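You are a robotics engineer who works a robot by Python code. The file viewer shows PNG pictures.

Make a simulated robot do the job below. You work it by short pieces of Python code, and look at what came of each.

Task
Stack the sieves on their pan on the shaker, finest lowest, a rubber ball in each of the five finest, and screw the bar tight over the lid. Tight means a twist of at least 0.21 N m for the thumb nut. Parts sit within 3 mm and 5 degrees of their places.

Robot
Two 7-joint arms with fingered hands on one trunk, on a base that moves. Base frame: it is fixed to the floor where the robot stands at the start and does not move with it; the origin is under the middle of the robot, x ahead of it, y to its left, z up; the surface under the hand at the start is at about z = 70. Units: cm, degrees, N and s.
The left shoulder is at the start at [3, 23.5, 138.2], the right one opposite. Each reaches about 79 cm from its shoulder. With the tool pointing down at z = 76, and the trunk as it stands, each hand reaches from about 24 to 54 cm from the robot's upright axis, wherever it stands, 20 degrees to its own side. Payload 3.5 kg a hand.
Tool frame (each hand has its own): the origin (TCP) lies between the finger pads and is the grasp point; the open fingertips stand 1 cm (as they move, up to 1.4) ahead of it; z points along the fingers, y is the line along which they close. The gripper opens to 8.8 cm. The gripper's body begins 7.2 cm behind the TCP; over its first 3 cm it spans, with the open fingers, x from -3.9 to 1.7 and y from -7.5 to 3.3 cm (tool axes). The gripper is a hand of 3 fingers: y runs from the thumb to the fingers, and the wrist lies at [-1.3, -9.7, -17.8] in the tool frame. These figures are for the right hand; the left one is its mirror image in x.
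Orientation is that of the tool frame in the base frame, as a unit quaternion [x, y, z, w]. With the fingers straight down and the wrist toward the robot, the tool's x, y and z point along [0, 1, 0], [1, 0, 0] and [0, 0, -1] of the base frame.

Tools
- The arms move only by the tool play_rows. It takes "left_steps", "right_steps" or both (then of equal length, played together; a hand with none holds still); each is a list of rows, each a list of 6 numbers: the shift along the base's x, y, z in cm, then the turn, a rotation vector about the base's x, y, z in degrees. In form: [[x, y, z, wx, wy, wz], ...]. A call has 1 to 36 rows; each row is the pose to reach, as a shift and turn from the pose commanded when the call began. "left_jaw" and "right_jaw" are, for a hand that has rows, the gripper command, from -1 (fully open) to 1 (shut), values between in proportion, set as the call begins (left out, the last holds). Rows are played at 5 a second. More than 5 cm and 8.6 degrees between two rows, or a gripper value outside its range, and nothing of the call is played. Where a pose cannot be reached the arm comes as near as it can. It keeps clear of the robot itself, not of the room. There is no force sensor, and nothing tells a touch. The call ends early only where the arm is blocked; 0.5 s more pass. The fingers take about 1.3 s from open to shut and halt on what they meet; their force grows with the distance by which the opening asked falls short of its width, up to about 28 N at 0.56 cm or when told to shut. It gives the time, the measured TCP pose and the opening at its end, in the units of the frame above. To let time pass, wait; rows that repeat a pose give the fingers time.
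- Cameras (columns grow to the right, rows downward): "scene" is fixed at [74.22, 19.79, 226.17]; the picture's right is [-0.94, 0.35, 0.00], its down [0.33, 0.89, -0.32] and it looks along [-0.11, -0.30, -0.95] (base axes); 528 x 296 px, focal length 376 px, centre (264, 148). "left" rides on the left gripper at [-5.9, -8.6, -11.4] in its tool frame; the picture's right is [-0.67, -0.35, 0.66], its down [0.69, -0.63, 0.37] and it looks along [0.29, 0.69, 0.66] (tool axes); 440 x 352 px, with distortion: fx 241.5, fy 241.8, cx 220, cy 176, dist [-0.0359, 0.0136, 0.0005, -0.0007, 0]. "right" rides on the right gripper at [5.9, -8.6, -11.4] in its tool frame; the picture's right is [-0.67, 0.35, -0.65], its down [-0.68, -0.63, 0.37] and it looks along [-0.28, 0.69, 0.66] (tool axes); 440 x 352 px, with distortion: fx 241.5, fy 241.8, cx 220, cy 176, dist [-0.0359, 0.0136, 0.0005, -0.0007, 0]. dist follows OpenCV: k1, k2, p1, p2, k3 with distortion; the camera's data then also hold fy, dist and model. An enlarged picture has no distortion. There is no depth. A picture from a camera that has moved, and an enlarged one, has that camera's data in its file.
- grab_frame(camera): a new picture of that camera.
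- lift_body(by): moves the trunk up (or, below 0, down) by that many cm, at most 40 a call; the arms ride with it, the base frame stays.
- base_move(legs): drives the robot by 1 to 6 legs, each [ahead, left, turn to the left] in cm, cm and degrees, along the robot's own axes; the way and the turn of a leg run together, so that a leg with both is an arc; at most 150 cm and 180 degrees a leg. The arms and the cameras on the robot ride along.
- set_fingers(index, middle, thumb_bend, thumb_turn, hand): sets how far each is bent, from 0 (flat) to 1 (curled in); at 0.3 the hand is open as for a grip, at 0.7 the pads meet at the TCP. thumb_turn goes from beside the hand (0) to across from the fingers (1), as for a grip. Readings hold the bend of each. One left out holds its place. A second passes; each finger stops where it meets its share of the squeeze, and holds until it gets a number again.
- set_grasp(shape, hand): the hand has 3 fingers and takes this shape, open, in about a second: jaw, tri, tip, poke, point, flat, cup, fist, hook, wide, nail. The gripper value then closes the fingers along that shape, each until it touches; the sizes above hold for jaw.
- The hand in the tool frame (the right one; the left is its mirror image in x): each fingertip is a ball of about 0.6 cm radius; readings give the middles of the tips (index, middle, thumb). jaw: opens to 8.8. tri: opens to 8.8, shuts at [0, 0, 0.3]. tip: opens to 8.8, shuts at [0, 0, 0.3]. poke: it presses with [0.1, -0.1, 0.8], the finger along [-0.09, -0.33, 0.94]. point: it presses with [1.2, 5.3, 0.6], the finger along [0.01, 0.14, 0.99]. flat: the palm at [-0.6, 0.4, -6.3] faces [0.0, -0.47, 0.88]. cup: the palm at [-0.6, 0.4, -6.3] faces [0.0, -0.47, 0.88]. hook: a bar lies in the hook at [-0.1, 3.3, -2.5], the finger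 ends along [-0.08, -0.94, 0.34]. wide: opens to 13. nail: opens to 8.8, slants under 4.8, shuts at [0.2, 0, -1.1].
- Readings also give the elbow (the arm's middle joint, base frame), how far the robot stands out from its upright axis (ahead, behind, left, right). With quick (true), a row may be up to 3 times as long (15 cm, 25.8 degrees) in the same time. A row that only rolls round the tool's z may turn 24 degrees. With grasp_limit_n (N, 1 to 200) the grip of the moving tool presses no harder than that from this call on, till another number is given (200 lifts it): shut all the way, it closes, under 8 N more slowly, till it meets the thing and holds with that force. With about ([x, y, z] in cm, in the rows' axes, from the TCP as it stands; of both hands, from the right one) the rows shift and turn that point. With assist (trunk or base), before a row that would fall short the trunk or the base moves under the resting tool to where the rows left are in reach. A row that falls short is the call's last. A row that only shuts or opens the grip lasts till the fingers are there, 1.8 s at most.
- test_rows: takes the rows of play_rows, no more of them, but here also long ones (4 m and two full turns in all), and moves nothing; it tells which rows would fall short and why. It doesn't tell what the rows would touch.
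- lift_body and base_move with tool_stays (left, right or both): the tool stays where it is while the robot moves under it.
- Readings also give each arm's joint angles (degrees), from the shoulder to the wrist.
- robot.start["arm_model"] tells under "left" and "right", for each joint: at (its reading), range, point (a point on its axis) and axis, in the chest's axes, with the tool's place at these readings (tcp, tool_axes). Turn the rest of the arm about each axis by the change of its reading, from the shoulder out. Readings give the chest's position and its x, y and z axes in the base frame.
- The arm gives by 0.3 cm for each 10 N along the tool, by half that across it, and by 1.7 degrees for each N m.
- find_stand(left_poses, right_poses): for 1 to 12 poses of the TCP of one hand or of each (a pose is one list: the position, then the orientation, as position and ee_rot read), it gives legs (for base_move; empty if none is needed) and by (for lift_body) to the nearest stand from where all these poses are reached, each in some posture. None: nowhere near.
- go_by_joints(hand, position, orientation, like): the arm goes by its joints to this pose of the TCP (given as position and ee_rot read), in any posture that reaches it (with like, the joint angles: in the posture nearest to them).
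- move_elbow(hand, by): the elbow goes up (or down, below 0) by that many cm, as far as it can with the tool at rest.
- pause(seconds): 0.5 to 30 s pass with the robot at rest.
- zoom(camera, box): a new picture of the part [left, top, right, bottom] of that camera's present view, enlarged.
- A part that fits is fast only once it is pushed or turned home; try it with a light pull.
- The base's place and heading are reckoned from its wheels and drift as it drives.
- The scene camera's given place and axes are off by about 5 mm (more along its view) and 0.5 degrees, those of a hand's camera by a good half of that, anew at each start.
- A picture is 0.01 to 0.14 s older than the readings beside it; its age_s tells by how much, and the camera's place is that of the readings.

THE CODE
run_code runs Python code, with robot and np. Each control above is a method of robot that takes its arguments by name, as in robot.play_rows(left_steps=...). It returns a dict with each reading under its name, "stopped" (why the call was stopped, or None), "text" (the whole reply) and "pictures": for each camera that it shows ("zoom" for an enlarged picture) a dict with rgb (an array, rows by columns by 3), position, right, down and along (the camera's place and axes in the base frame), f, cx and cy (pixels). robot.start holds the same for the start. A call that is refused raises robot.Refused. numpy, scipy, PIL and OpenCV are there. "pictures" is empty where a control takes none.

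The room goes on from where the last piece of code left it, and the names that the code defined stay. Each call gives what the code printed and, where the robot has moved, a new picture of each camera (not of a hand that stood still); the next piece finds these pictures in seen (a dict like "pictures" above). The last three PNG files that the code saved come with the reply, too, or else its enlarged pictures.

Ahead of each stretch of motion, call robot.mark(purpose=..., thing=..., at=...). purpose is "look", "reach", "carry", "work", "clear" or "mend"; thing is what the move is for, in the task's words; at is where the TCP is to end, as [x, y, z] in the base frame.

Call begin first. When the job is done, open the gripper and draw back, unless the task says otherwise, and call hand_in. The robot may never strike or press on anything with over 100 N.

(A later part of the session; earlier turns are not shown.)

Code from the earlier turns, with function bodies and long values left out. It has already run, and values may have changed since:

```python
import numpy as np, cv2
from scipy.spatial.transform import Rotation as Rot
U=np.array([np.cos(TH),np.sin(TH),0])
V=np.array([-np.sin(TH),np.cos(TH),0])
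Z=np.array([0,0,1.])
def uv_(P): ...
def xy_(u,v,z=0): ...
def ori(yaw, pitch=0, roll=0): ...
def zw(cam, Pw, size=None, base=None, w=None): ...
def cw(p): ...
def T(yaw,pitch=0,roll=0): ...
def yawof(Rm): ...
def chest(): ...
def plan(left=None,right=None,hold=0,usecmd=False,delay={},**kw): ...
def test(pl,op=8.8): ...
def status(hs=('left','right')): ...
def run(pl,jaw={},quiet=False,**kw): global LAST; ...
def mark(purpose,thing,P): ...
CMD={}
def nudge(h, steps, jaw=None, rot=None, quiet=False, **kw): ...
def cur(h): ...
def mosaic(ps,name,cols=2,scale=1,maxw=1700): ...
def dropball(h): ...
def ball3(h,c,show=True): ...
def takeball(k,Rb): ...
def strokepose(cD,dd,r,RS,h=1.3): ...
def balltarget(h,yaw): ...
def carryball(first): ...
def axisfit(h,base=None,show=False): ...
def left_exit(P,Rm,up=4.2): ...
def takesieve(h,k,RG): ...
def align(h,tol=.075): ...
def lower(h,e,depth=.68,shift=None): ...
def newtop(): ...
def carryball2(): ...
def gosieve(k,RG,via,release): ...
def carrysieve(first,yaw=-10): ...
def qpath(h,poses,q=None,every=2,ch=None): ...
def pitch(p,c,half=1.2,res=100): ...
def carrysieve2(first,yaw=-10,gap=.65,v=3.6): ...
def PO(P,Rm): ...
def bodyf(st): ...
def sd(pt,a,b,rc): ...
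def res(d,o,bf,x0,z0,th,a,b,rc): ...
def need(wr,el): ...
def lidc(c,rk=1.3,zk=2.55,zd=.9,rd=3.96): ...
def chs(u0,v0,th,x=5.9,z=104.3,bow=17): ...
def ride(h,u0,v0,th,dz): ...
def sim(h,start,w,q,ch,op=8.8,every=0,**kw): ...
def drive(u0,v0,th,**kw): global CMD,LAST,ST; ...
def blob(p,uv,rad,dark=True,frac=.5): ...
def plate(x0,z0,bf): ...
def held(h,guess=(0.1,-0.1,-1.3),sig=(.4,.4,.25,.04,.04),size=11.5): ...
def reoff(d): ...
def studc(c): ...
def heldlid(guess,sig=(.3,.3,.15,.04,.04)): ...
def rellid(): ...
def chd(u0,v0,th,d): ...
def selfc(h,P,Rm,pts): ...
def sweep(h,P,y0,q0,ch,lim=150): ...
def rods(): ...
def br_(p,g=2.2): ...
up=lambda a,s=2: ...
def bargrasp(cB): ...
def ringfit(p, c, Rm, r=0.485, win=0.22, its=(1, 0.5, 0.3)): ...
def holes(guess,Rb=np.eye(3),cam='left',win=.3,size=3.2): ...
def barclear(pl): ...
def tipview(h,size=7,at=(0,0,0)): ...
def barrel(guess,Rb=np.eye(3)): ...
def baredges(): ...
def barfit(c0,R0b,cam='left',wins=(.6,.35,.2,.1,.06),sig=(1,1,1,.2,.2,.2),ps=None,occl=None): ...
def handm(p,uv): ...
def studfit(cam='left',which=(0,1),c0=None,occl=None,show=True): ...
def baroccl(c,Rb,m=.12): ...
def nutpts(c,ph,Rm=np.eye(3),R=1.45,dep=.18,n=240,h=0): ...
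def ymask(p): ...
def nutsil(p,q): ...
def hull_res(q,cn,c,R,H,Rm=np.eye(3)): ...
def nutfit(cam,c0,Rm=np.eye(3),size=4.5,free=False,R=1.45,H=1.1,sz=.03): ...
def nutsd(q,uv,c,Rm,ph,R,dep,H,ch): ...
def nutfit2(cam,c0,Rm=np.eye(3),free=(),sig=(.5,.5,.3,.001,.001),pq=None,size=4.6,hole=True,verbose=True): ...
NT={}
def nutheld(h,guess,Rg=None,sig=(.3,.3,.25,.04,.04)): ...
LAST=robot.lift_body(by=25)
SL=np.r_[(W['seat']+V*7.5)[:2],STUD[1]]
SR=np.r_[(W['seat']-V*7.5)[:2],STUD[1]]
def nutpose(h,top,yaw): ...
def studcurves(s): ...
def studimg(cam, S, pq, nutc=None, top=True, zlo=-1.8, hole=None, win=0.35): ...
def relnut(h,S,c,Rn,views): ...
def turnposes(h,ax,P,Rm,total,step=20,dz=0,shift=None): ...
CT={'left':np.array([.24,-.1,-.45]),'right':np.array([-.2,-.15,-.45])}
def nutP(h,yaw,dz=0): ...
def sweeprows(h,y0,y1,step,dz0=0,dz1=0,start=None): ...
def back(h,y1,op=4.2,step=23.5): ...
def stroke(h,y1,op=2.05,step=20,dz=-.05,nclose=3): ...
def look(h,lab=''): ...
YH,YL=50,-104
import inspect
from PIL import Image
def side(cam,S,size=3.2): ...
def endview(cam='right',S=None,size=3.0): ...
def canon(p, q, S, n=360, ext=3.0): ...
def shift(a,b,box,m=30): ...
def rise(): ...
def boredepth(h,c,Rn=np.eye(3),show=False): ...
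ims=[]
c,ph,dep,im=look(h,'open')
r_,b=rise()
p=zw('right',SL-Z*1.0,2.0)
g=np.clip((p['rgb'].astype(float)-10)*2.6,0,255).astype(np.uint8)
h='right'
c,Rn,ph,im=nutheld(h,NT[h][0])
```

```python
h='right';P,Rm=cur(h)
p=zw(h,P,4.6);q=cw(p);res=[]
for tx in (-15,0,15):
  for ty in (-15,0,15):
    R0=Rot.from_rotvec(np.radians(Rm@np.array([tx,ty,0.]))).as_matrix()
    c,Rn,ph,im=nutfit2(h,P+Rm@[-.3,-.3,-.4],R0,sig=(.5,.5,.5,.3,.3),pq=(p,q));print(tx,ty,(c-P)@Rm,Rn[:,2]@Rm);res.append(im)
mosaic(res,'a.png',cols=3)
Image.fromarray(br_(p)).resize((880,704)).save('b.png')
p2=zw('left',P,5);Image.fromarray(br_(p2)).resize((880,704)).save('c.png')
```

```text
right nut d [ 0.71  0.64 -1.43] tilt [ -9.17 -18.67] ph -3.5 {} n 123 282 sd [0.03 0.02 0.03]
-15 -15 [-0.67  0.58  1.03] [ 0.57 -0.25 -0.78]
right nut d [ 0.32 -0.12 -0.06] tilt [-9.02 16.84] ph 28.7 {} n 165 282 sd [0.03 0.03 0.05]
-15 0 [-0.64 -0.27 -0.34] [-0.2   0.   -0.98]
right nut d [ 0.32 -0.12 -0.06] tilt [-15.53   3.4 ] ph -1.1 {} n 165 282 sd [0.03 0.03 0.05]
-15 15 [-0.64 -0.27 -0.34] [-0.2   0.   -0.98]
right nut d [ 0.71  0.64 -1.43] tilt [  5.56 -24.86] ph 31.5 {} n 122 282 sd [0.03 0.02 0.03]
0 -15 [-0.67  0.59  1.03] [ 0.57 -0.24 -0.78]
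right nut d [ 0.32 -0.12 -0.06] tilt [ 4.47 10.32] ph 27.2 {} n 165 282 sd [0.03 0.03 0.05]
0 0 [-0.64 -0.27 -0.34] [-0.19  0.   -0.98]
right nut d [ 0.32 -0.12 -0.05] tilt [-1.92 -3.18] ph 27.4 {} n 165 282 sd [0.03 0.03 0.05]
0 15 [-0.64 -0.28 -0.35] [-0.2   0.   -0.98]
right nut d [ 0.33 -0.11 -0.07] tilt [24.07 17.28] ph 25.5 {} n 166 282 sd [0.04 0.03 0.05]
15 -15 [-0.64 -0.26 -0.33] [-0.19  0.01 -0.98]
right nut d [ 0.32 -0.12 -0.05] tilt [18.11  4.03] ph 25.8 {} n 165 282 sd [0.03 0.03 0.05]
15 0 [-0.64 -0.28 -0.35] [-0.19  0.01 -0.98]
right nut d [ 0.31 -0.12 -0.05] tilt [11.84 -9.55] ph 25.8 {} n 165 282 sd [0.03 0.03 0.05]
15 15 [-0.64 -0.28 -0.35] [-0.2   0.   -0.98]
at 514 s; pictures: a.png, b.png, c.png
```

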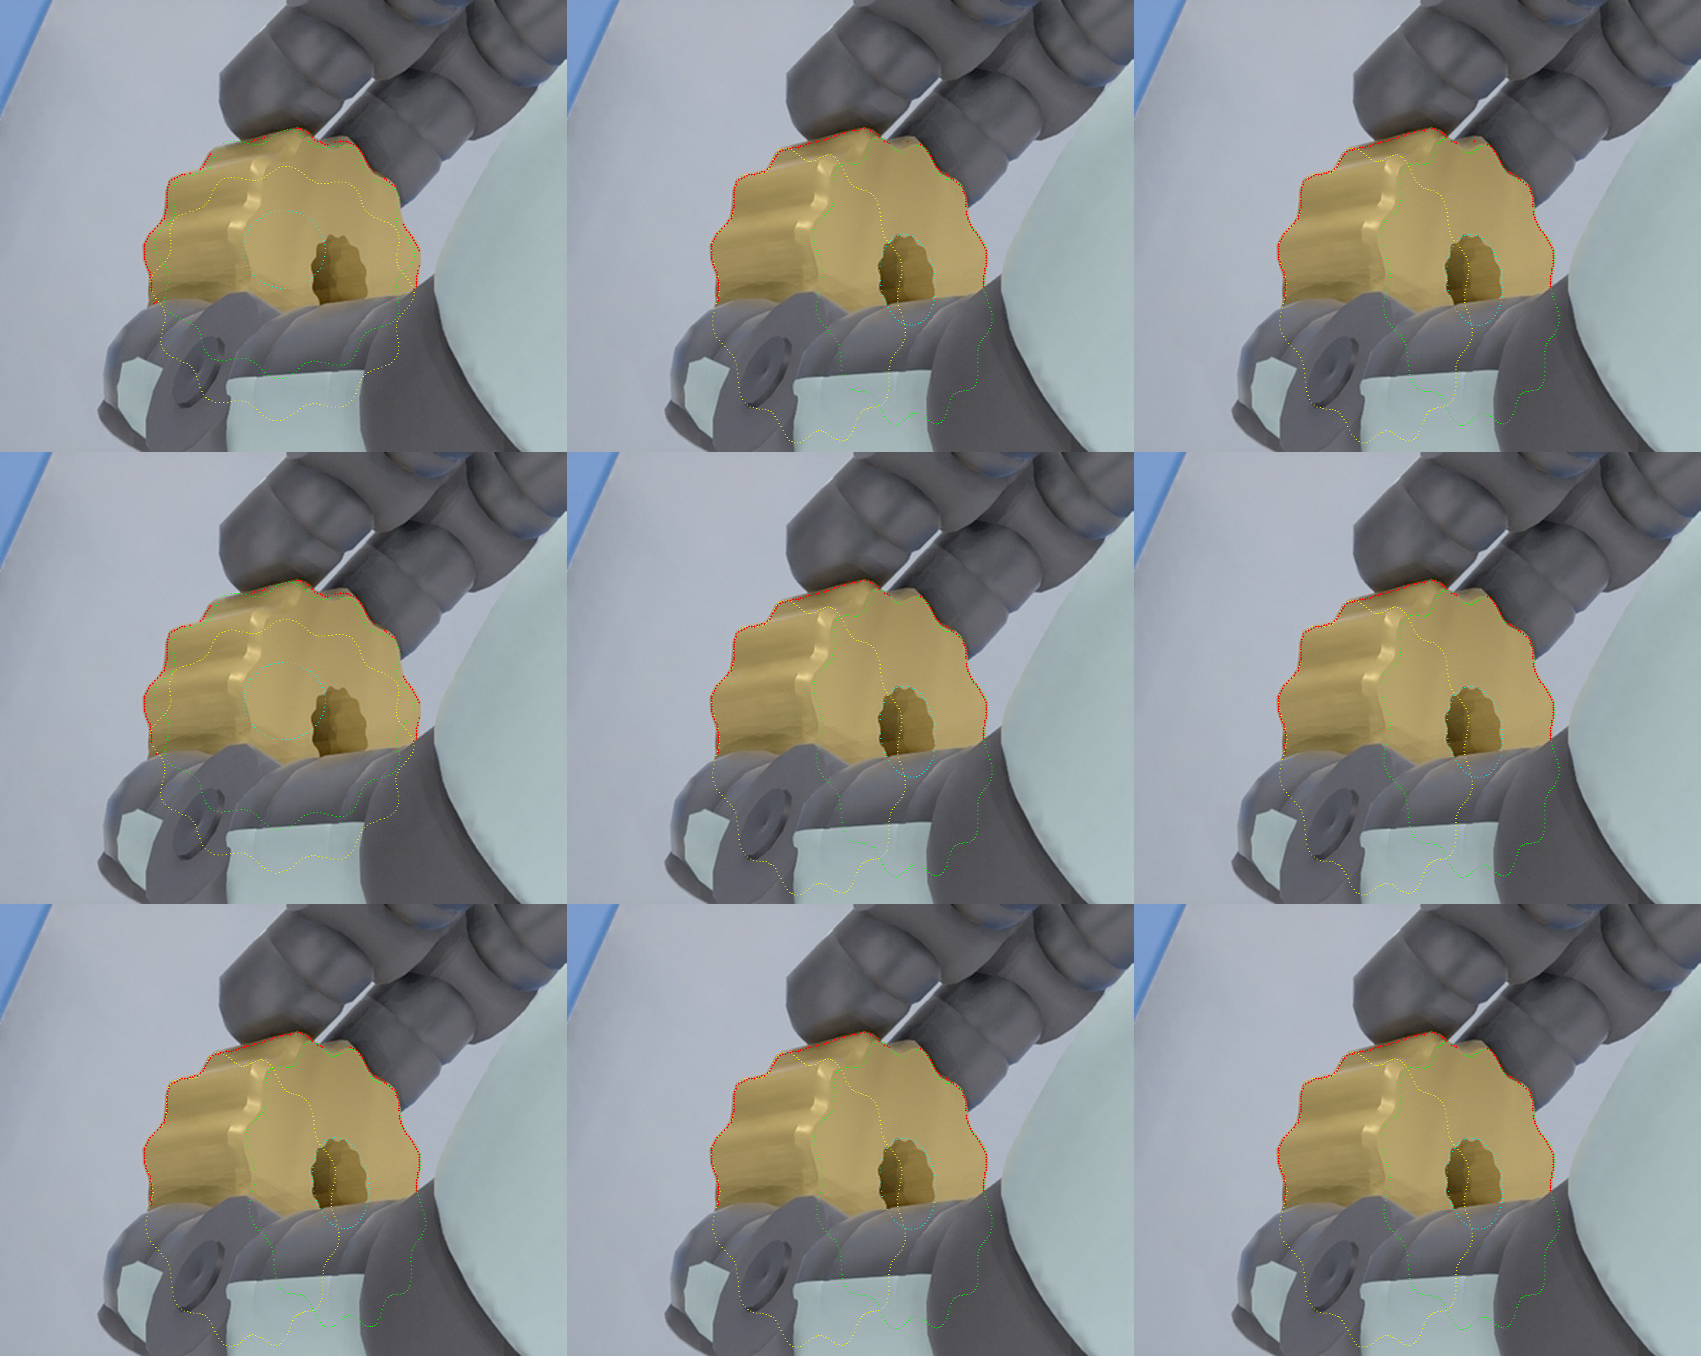

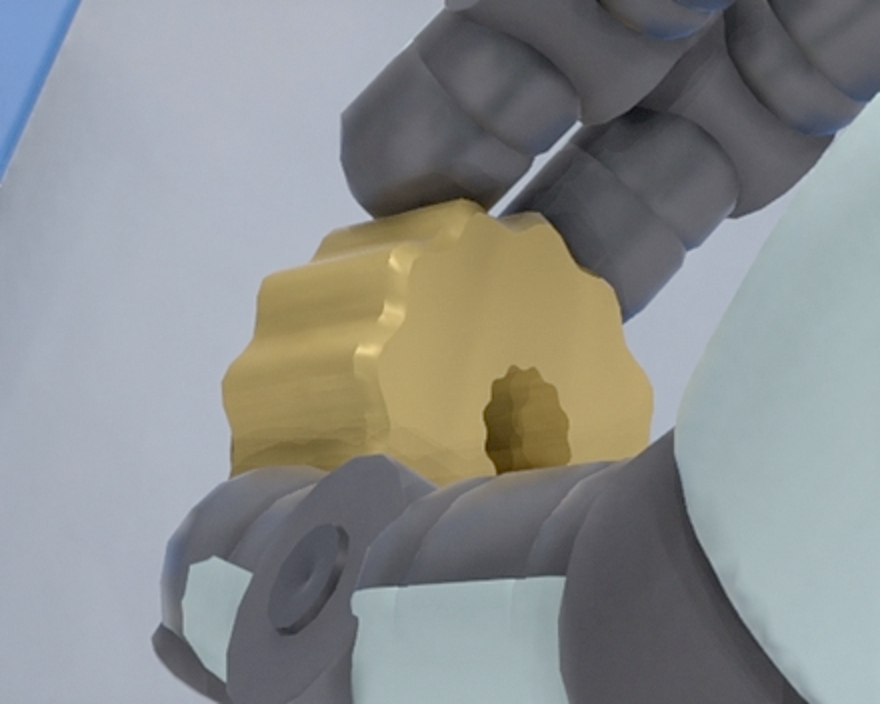

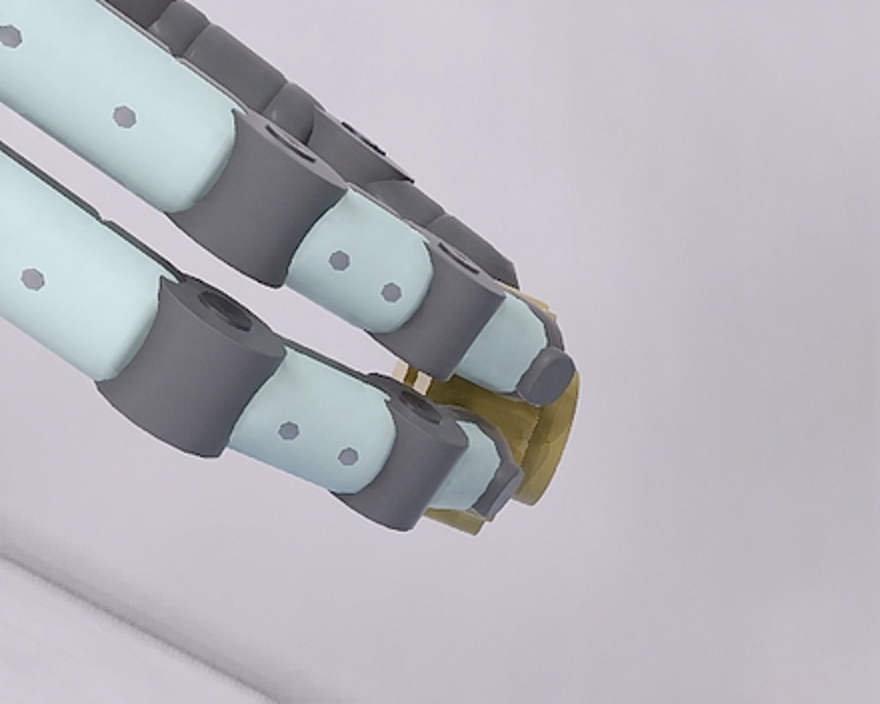

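```python
def nutheld2(h,sig=(.3,.3,.3,.1,.1)):
    P,Rm=cur(h);c0=P+Rm@NT[h][0];n0=Rm@NA[h];ax=np.cross(Z,n0);R0=Rot.from_rotvec(ax/(np.linalg.norm(ax)+1e-9)*np.arccos(np.clip(n0[2],-1,1))).as_matrix()
    c,Rn,ph,im=nutfit2(h,c0,R0,sig=sig);NT[h]=((c-P)@Rm,Rm.T@Rn);NA[h]=Rn[:,2]@Rm
    print(h,'in tool',NT[h][0],'axis',NA[h].round(3),'tilt u,v deg',np.degrees(uv_(Rn[:,2])),LAST[h+'_fingertips'],LAST[h+'_width']);return c,Rn,ph,im
def nutpose2(h,top,yaw):
    n=NA[h]/np.linalg.norm(NA[h]);ax=np.cross(n,[0,0,-1.]);Rf=Rot.from_rotvec(ax/np.linalg.norm(ax)*np.arccos(-n[2])).as_matrix()
    Rm=T(yaw)@Rf;return top-Rm@NT[h][0],Rm
NA={'right':np.array([-.195,0,-.981])};NT['right']=(np.array([-.64,-.27,-.34]),None)
c,Rn,ph,im=nutheld2('right')
hov=nutpose2('right',SR+U*.15+Z*2.6,80);print(np.r_[uv_(hov[0]),hov[0][2]],hov[1]@NA['right'])
PL=CMD['left'][0];LW=(np.r_[xy_(69,-10.4)[:2],116.3],T(-80))
pl=plan(left=dict(w=[(PL+Z*3.6,CMD['left'][1]),LW],rnd=1.6,v=3.5),right=dict(w=[hov],v=3,vend=.5,acc=.9),delay={'right':(2,0)},usecmd=True)
test(pl,op=4.2)
print(np.array([np.r_[uv_(p[0]),p[0][2]] for p in pl[0]['left']]));print(np.array([np.r_[uv_(p[0]),p[0][2]] for p in pl[0]['right']]))
```

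```text
right nut d [ 0.01  0.01 -0.02] tilt [-0.42 -0.16] ph 27.2 {} n 164 279 sd [0.03 0.02 0.05]
right in tool [-0.65 -0.25 -0.32] axis [-0.19  0.01 -0.98] tilt u,v deg [10.71 -1.44] [[0.51, 1.41, 0.31], [-0.94, 1.71, 0.38], [0.1, -1.76, 0.22]] 2.15
[ 70.34 -39.04 116.48] [-0.03 -0.36 -0.93]
left ik err 1.17 {'rod': (1.3, 'thumb', 'L'), 'low': (20.1, 'wrist'), 'stack': (8.4, 'palm')} q [  9. -20.  26.  94. 142. -58.  34.] elbow [ 30. -18. 102.]
right ik err 36.49 {'rod': (-2.0, 'palm', 'R'), 'low': (20.7, 'wrist'), 'stack': (2.2, 'palm')} q [  81.   20.   50.    5.  161. -161. -169.] elbow [ 54. -64. 134.]
rows 29 arms apart 17.8 ('fing', 'fing')
['left hand would fall short: row 13, 14 (row 13: joint 5 at its end (1 is at the shoulder); short by 0.4 cm and 3.0 degrees; another posture of the arm reaches the last pose; with assist the robot looks for a place from which the rows are in reach)', 'right hand would fall short: row 21, 22, 23, 24, 25, 26, 27, 28, 29 (row 21: joint 5 at its end (1 is at the shoulder); short by 0.5 cm and 6.0 degrees; the last pose is in reach with the trunk moved by -20.0 cm; with assist the robot looks for a place from which the rows are in reach)']
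[[ 70.3  -24.74 114.26]
 [ 70.29 -24.65 116.11]
 [ 70.25 -24.15 116.39]
 [ 70.19 -23.59 116.39]
 [ 70.14 -23.03 116.39]
 [ 70.09 -22.47 116.38]
 [ 70.04 -21.91 116.38]
 [ 69.99 -21.35 116.37]
 [ 69.94 -20.79 116.37]
 [ 69.89 -20.23 116.37]
 [ 69.84 -19.67 116.36]
 [ 69.79 -19.1  116.36]
 [ 69.74 -18.54 116.36]
 [ 69.69 -17.98 116.35]
 [ 69.64 -17.42 116.35]
 [ 69.59 -16.86 116.34]
 [ 69.53 -16.3  116.34]
 [ 69.48 -15.74 116.34]
 [ 69.43 -15.18 116.33]
 [ 69.38 -14.62 116.33]
 [ 69.33 -14.06 116.32]
 [ 69.28 -13.5  116.32]
 [ 69.23 -12.93 116.32]
 [ 69.18 -12.37 116.31]
 [ 69.13 -11.81 116.31]
 [ 69.08 -11.29 116.31]
 [ 69.04 -10.88 116.3 ]
 [ 69.02 -10.58 116.3 ]
 [ 69.   -10.4  116.3 ]]
[[ 69.   -54.   116.  ]
 [ 69.   -54.   116.  ]
 [ 69.02 -53.73 116.01]
 [ 69.06 -53.28 116.02]
 [ 69.12 -52.68 116.04]
 [ 69.17 -52.07 116.06]
 [ 69.23 -51.45 116.08]
 [ 69.28 -50.84 116.1 ]
 [ 69.34 -50.23 116.12]
 [ 69.39 -49.62 116.14]
 [ 69.45 -49.01 116.16]
 [ 69.5  -48.4  116.18]
 [ 69.56 -47.79 116.2 ]
 [ 69.61 -47.17 116.22]
 [ 69.67 -46.56 116.24]
 [ 69.72 -45.95 116.26]
 [ 69.77 -45.34 116.28]
 [ 69.83 -44.73 116.3 ]
 [ 69.88 -44.12 116.32]
 [ 69.94 -43.5  116.34]
 [ 69.99 -42.89 116.36]
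 [ 70.05 -42.28 116.38]
 [ 70.1  -41.67 116.4 ]
 [ 70.16 -41.06 116.42]
 [ 70.21 -40.45 116.44]
 [ 70.26 -39.91 116.46]
 [ 70.3  -39.49 116.47]
 [ 70.32 -39.2  116.48]
 [ 70.34 -39.04 116.48]]
at 514 s; pictures: scene, 2503_zoom.png
```

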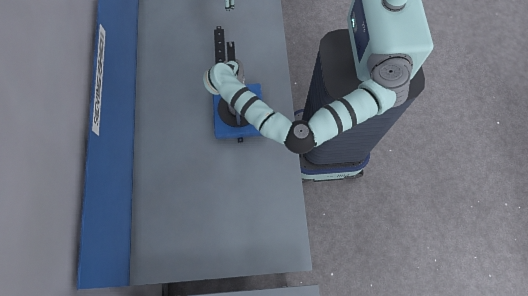

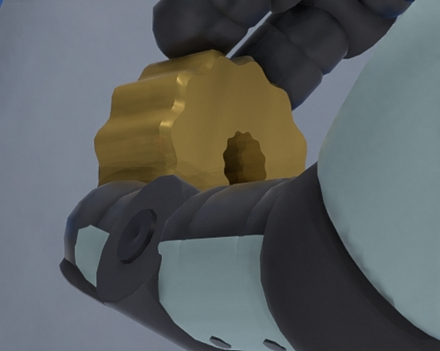

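```python
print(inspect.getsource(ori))
import types
names=['R0','REF','shift','side','res','PL','LW','NA','rise','canon','endview','hov','b0','a','g','b','p','q','P','Rm','c','Rn','ph','im','ims','tx','ty','d0','dep','r_','cn_','R_','qq','p2','f','h','k']
for n,fn in list(globals().items()):
    if isinstance(fn,types.FunctionType):
        import dis
        def gl(co):
            s={i.argval for i in dis.get_instructions(co) if i.opname=='LOAD_GLOBAL'}
            for k_ in co.co_consts:
                if isinstance(k_,types.CodeType): s|=gl(k_)
            return s
        u_=gl(fn.__code__)&set(names)
        if u_ and fn.__globals__ is globals(): print(n,u_)
```

```text
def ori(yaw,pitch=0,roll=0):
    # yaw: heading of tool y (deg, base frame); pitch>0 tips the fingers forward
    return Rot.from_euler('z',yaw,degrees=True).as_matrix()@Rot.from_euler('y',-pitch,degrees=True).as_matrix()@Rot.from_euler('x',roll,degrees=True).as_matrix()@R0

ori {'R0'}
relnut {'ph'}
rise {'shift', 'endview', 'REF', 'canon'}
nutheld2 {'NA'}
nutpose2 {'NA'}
at 514 s; pictures: none, as the robot has not moved
```

```python
R0=np.array([[0,1,0],[1,0,0],[0,0,-1.]])
print(np.abs(T(-104)-CMD['left'][1]).max(),np.abs(T(80)-CMD['right'][1]).max())
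hov=nutpose2('right',SR+U*.15+Z*2.6,80);print(np.r_[uv_(hov[0]),hov[0][2]],hov[1]@NA['right'])
PL=CMD['left'][0];LW=(np.r_[xy_(69,-10.4)[:2],116.3],T(-80))
pl=plan(left=dict(w=[(PL+Z*3.6,CMD['left'][1]),LW],rnd=1.6,v=3.5),right=dict(w=[hov],v=3,vend=.5,acc=.9),delay={'right':(2,0)},usecmd=True)
test(pl,op=4.2)
print(np.array([np.r_[uv_(p[0]),p[0][2],yawof(p[1])] for p in pl[0]['left']]));print(np.array([np.r_[uv_(p[0]),p[0][2],yawof(p[1])] for p in pl[0]['right']]))
```

```text
0.0 1.8318679906315083e-14
[ 69.99 -39.41 115.86] [ 0. -0.  1.]
left ik err 0.03 {'rod': (1.1, 'thumb', 'L'), 'low': (45.5, 'palm'), 'stack': (8.0, 'palm')} q [ 76.  73. -69.  94. 144. -74. -29.] elbow [ 44.  14. 134.]
right ik err 0.03 {'rod': (1.1, 'ind', 'R'), 'low': (47.5, 'palm'), 'stack': (10.0, 'palm')} q [ 75.  52. -60. 101. 110. -68.  -3.] elbow [ 51. -73. 130.]
rows 10 arms apart 17.4 ('fing', 'fing')
['every row is in reach']
[[  70.3   -24.74  113.88 -104.  ]
 [  70.29  -24.66  115.46 -103.86]
 [  70.17  -23.36  116.38 -101.68]
 [  69.95  -20.84  116.37  -97.46]
 [  69.72  -18.31  116.35  -93.24]
 [  69.5   -15.93  116.34  -89.25]
 [  69.32  -13.94  116.32  -85.93]
 [  69.18  -12.36  116.31  -83.28]
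 [  69.07  -11.18  116.31  -81.3 ]
 [  69.    -10.4   116.3   -80.  ]]
[[ 69.   -54.   116.    80.  ]
 [ 69.   -54.   116.    80.  ]
 [ 69.08 -52.8  115.99  80.  ]
 [ 69.21 -50.84 115.97  80.  ]
 [ 69.39 -48.2  115.95  80.  ]
 [ 69.58 -45.48 115.92  80.01]
 [ 69.73 -43.17 115.9   80.02]
 [ 69.85 -41.39 115.88  80.02]
 [ 69.94 -40.14 115.87  80.03]
 [ 69.99 -39.41 115.86  80.03]]
at 514 s; pictures: scene
```

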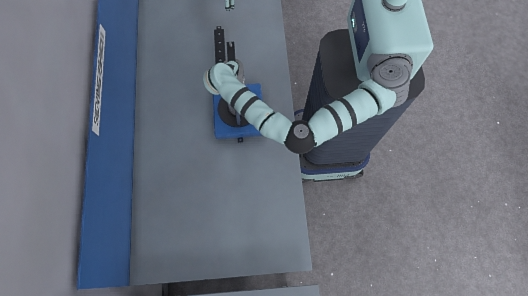

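```python
mark('carry','right thumb nut',hov[0])
run(pl)
c,Rn,ph,im=nutheld2('right')
r,ims=relnut('right',SR,c,Rn,[('right',False,-1.87),('left',False,-1.87)])
mosaic([im]+ims,'a.png',cols=2)
p=zw('left',SL-Z*1.0,2.6);Image.fromarray(br_(p)).resize((880,704)).save('b.png')
```

```text
left uvz [ 68.93 -10.44 116.36] yaw -80.0 w 4.25 err [-0.08 -0.02  0.06] rot err [ 0.15 -0.08  0.  ] elbow [ 43.  14. 135.] q [ 75.  74. -68.  96. 143. -74. -29.]
right uvz [ 69.95 -39.37 116.08] yaw 79.9 w 2.15 err [-0.03  0.05  0.22] rot err [ 0.01  0.28 -0.13] elbow [ 51. -73. 130.] q [ 75.  52. -60. 102. 110. -69.  -1.]
right nut d [ 0.01 -0.01 -0.02] tilt [0.62 0.14] ph -2.6 {} n 161 276 sd [0.04 0.02 0.04]
right in tool [-0.65 -0.25 -0.31] axis [-0.2  -0.   -0.98] tilt u,v deg [ 0.57 -0.5 ] [[0.51, 1.41, 0.31], [-0.94, 1.71, 0.38], [0.1, -1.76, 0.22]] 2.15
right stud shift [ 0.04 -0.04] 0.01 nut top - tip [0.08 0.08] 2.79
left nut d [0.06 0.13 0.01] tilt [-0.02  0.  ] ph 7.3 {} n 7 118 sd [0.02 0.12 0.04]
left stud shift [-0.    0.06] -0.16 nut top - tip [0.15 0.18] 2.81
REL [0.15 0.11] 2.77 res [ 0.8 -0.3  0.8  0.3 -0.8  0.3 -0.8]
at 517 s; pictures: scene, right, left, a.png, b.png
```

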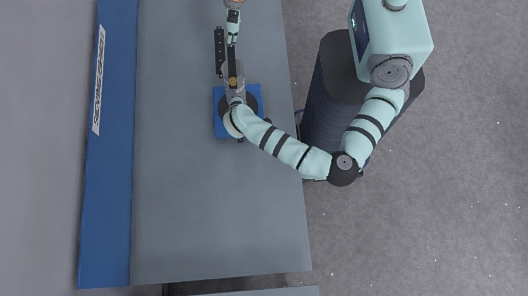

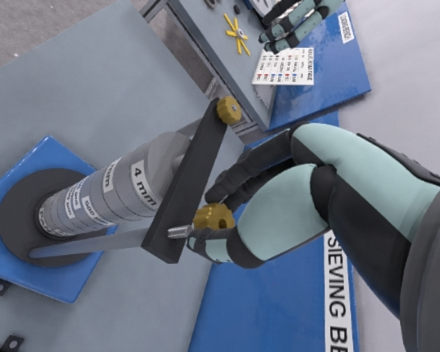

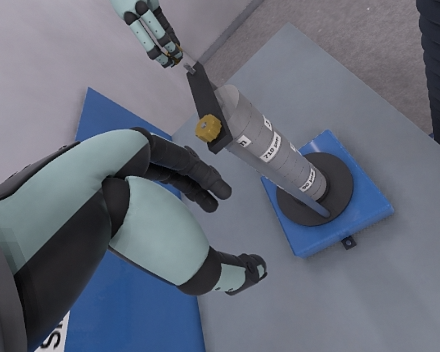

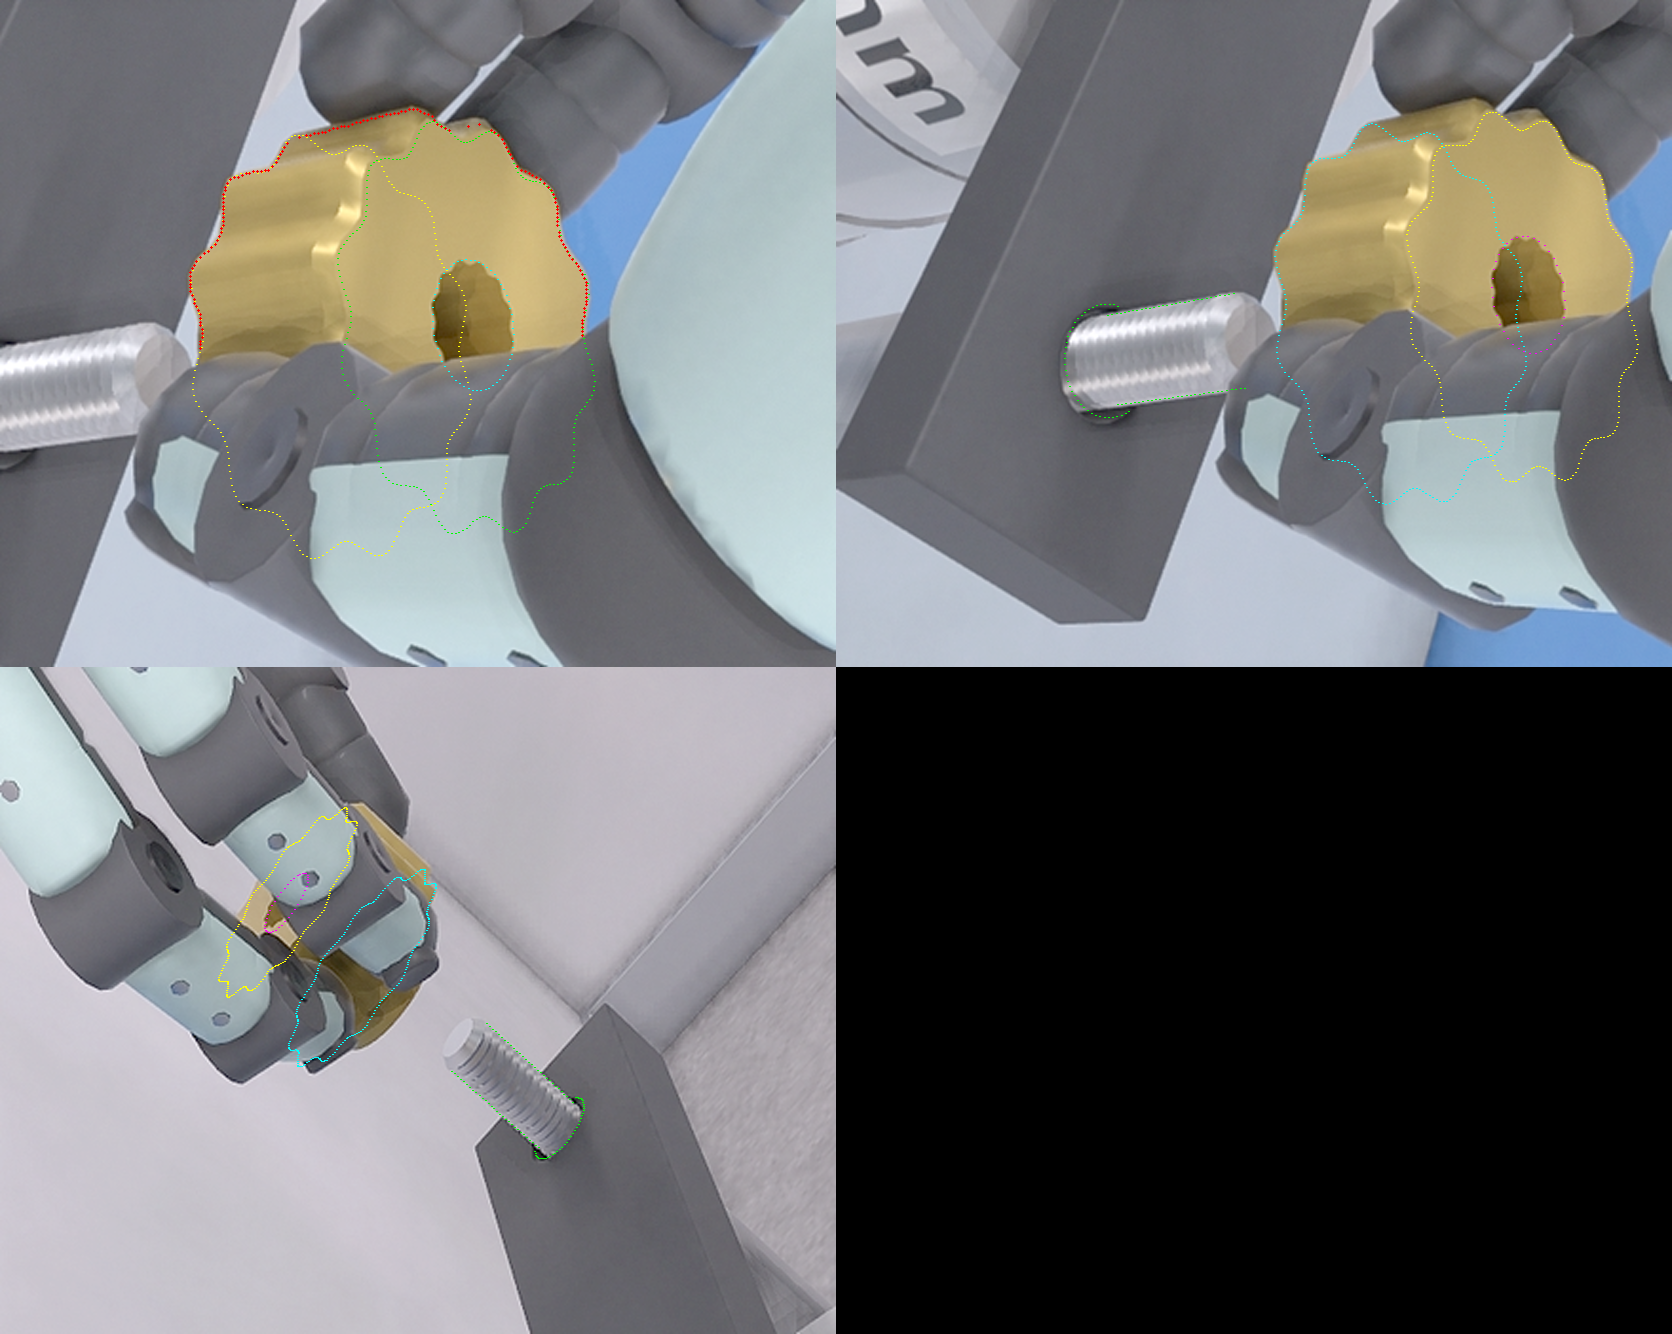

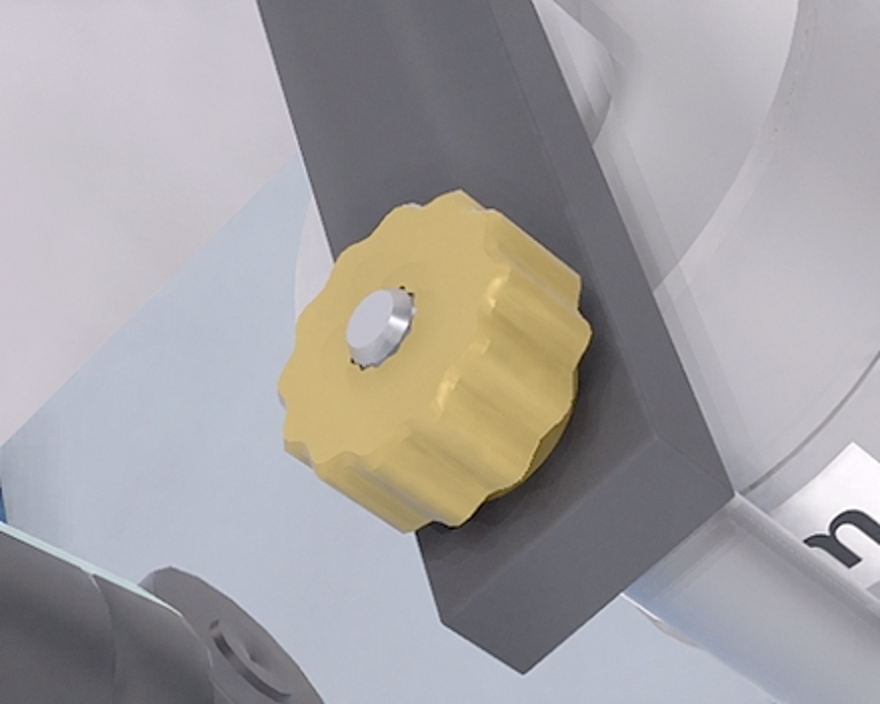

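```python
h='right';d=-U*.14-V*.10
mark('carry','right thumb nut',CMD[h][0]+d-Z*2.4)
nudge(h,[d*.6-Z*.3,d-Z*.6,d-Z*.8,d-Z*.8])
c,Rn,ph,im=nutheld2('right')
r,ims=relnut('right',SR,c,Rn,[('right',False,-1.87),('left',False,-1.87)])
p=zw('left',SR+Z*.3,2.6);q=cw(p);b=canon(p,q,SR+Z*1.5,n=660,ext=2.6)
mosaic([im]+ims+[b],'a.png',cols=2)
```

```text
right uvz [ 69.69 -39.49 115.35] yaw 80.0 w 2.15 err [-0.14  0.06  0.29] rot err [-0.03  0.29 -0.07] elbow [ 51. -73. 130.] q [ 74.  52. -60. 102. 109. -69.  -2.]
right nut d [-0.02 -0.01  0.01] tilt [ 0.27 -0.09] ph -2.4 {} n 164 278 sd [0.04 0.02 0.04]
right in tool [-0.64 -0.27 -0.32] axis [-0.2  -0.01 -0.98] tilt u,v deg [ 0.55 -0.74] [[0.51, 1.41, 0.31], [-0.94, 1.71, 0.38], [0.1, -1.76, 0.22]] 2.15
right stud shift [ 0.02 -0.1 ] -0.04 nut top - tip [-0.17  0.  ] 2.13
left nut d [-0.01  0.16  0.02] tilt [-0.03  0.  ] ph -2.3 {} n 7 118 sd [0.02 0.12 0.04]
left stud shift [0.03 0.05] -0.1 nut top - tip [-0.2   0.06] 2.11
REL [-0.18  0.01] 2.11 res [-0.5  0.2 -0.5  0.1  0.5 -0.2  0.6]
at 518 s; pictures: scene, right, a.png
```

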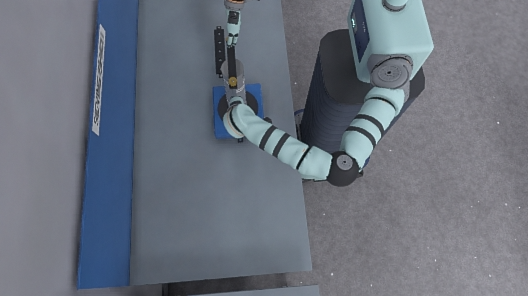

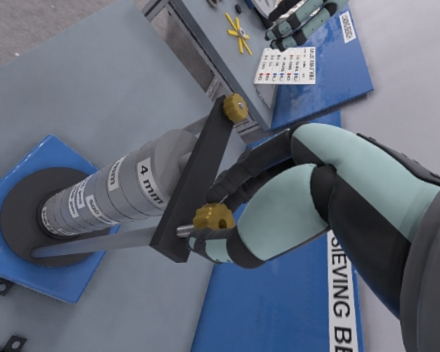

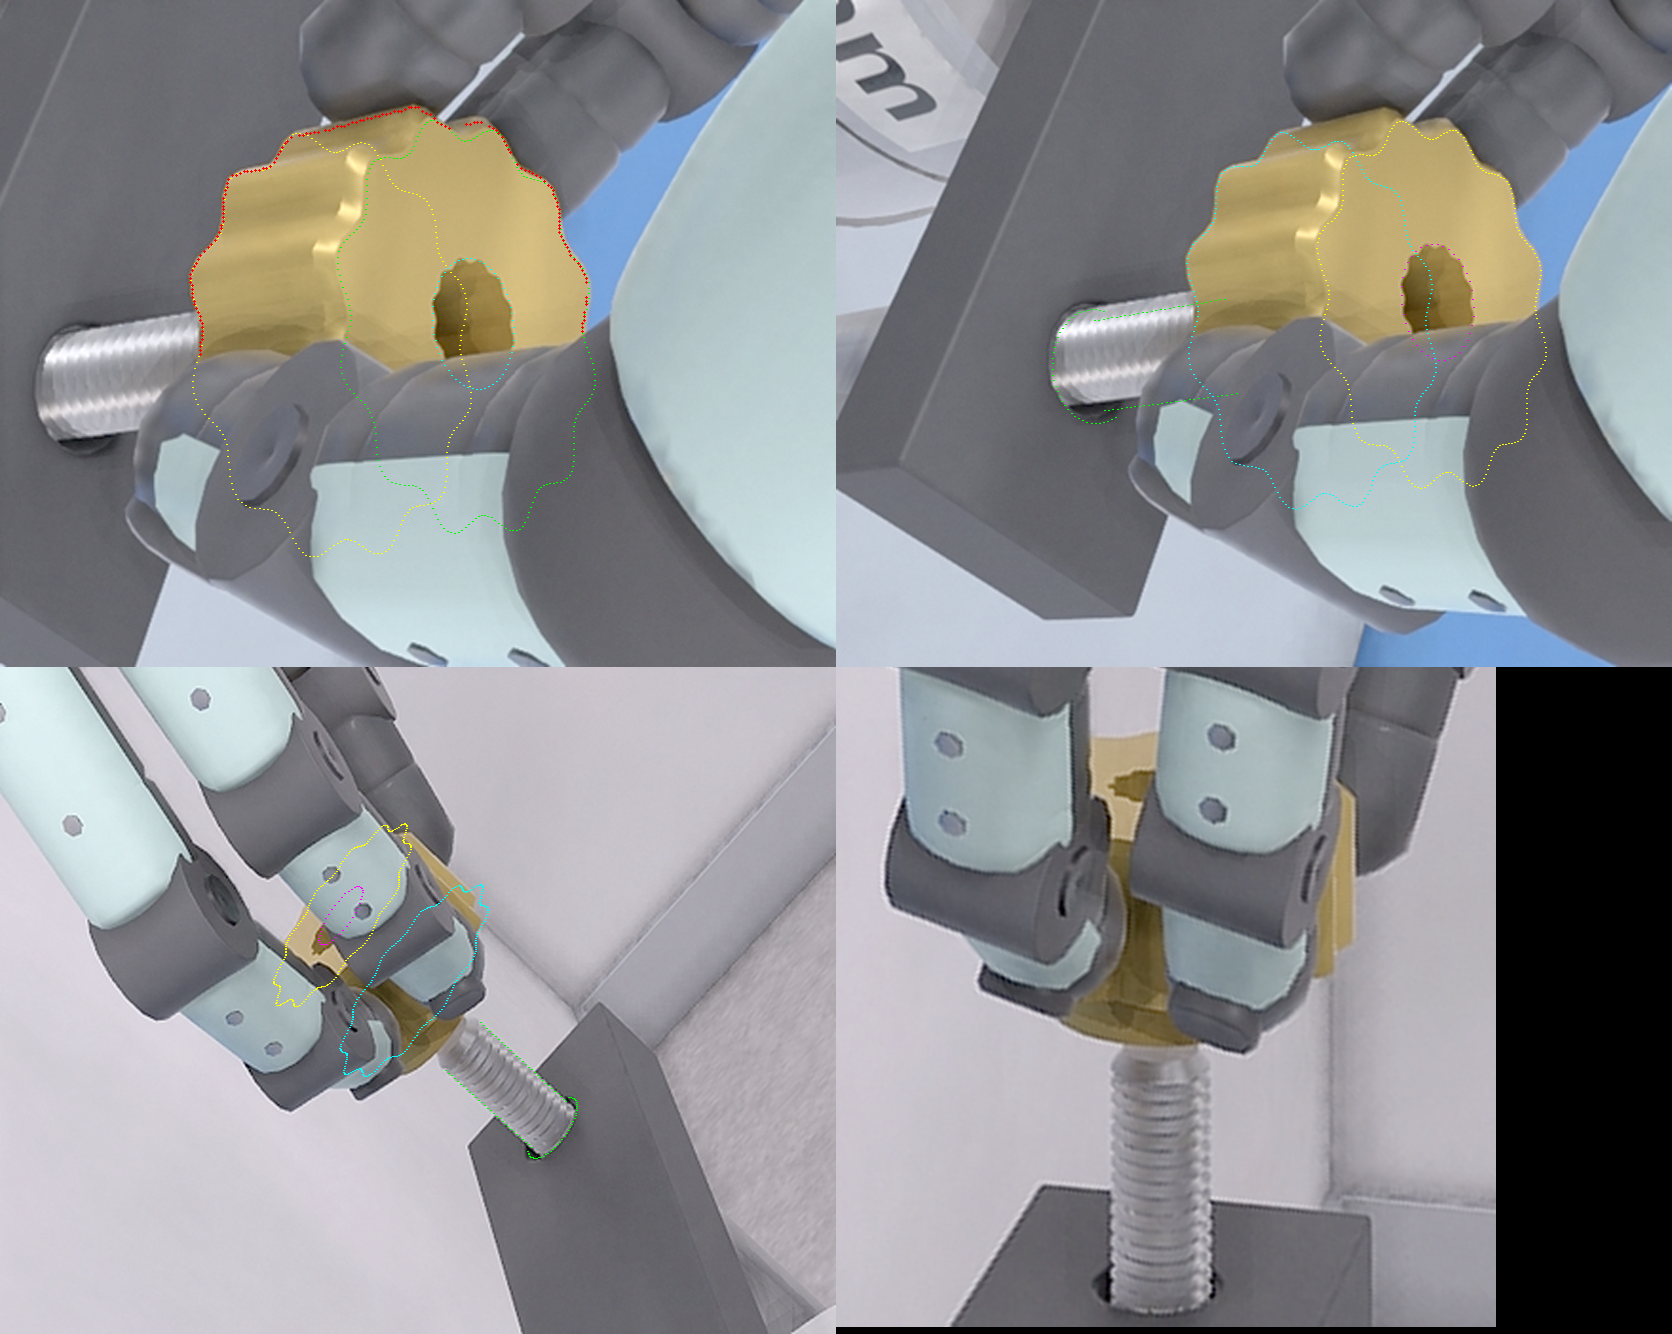

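```python
h='right';d=U*.06-V*.03
nudge(h,[d-Z*.15,d-Z*.35,d-Z*.55,d-Z*.75])
c,Rn,ph,im=nutheld2('right');print('nut top - nominal tip',uv_(c-SR),(c-SR)[2])
p=zw('left',SR+Z*.0,2.6);q=cw(p);b=canon(p,q,SR+Z*1.2,n=660,ext=2.6)
mosaic([im,b],'a.png',cols=2)
```

```text
right uvz [ 69.84 -39.38 114.61] yaw 79.9 w 2.15 err [-0.02  0.17  0.29] rot err [-0.01  0.29 -0.09] elbow [ 51. -73. 129.] q [ 73.  52. -60. 102. 108. -68.  -2.]
right nut d [ 0.01  0.   -0.02] tilt [0.55 0.82] ph -2.6 {} n 168 278 sd [0.04 0.02 0.04]
right in tool [-0.65 -0.27 -0.3 ] axis [-0.21 -0.01 -0.98] tilt u,v deg [ 1.49 -1.07] [[0.51, 1.41, 0.31], [-0.94, 1.71, 0.38], [0.1, -1.76, 0.22]] 2.15
nut top - nominal tip [0.01 0.01] 1.3185902704257444
at 519 s; pictures: scene, right, a.png
```

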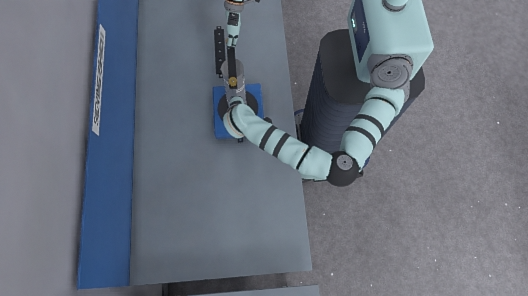

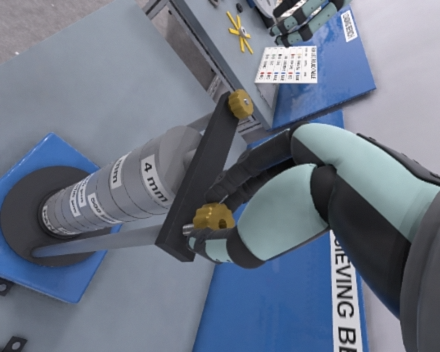

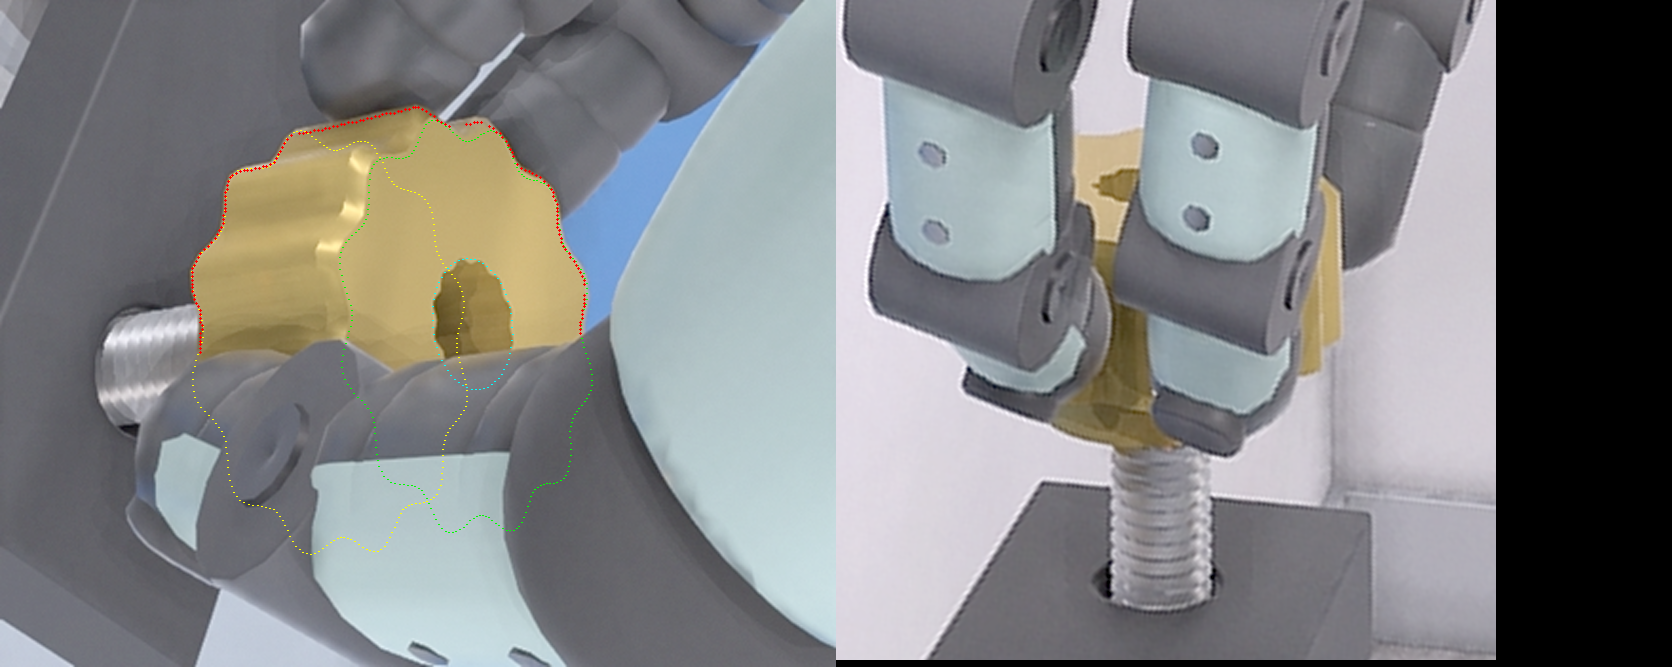

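```python
h='right'
nudge(h,[-Z*.3,-Z*.6,-Z*.85,-Z*1.05])
c,Rn,ph,im=nutheld2('right');print('nut top - nominal tip',uv_(c-SR),(c-SR)[2])
dep,im2=boredepth(h,c,Rn)
p=zw('left',SR-Z*.6,2.6);q=cw(p);b=canon(p,q,SR+Z*.6,n=660,ext=2.6)
mosaic([im,im2,b],'a.png',cols=3)
Pc,Rc=CMD[h];axc=Pc+Rc@NT[h][0]
for tot in (-100,-120,-140):
    ps=turnposes(h,axc,Pc,Rc,tot,step=8.4,dz=-.05);test(({h:ps},{h:CMD[h]}),op=2.2)
print(sweep(h,SR+Z*0,60,LAST['right_joint angles'],chest()))
```

```text
right uvz [ 69.79 -39.48 113.6 ] yaw 80.0 w 2.14 err [-0.1   0.09  0.34] rot err [-0.09  0.24 -0.03] elbow [ 50. -73. 129.] q [ 72.  52. -60. 102. 107. -67.  -3.]
right nut d [-0.04  0.01  0.06] tilt [-0.36 -1.04] ph 27.6 {} n 166 310 sd [0.04 0.02 0.04]
right in tool [-0.61 -0.27 -0.37] axis [-0.19 -0.01 -0.98] tilt u,v deg [ 0.32 -0.94] [[0.51, 1.41, 0.31], [-0.94, 1.71, 0.38], [0.1, -1.76, 0.22]] 2.14
nut top - nominal tip [-0.09 -0.09] 0.3758435229769077
tip below nut top 0.334 score 0.40
right ik err 0.0 {'rod': (-0.2, 'thumb', 'R'), 'low': (44.9, 'palm'), 'stack': (7.4, 'palm')} q [  95.   35.  -86.   97.  102. -117.  138.] elbow [ 55. -61. 136.]
rows 13 arms apart 10.2 ('fing', 'cam')
['every row is in reach']
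right ik err 0.0 {'rod': (-0.3, 'thumb', 'R'), 'low': (44.9, 'palm'), 'stack': (7.4, 'palm')} q [ 101.   29.  -92.   87.  117. -123.  155.] elbow [ 55. -58. 138.]
rows 16 arms apart 8.4 ('fing', 'cam')
['every row is in reach']
right ik err 0.0 {'rod': (-0.3, 'thumb', 'R'), 'low': (44.9, 'palm'), 'stack': (7.4, 'palm')} q [ 106.   24.  -99.   76.  133. -126.  169.] elbow [ 54. -54. 139.]
rows 18 arms apart 8.2 ('fing', 'cam')
['every row is in reach']
[(100, 'self', [74, 43, -58, 80, 137, -88, -27]), (-84, 'ik', [129, 11, -137, 74, 159, -92, 167])]
at 520 s; pictures: scene, right, a.png
```

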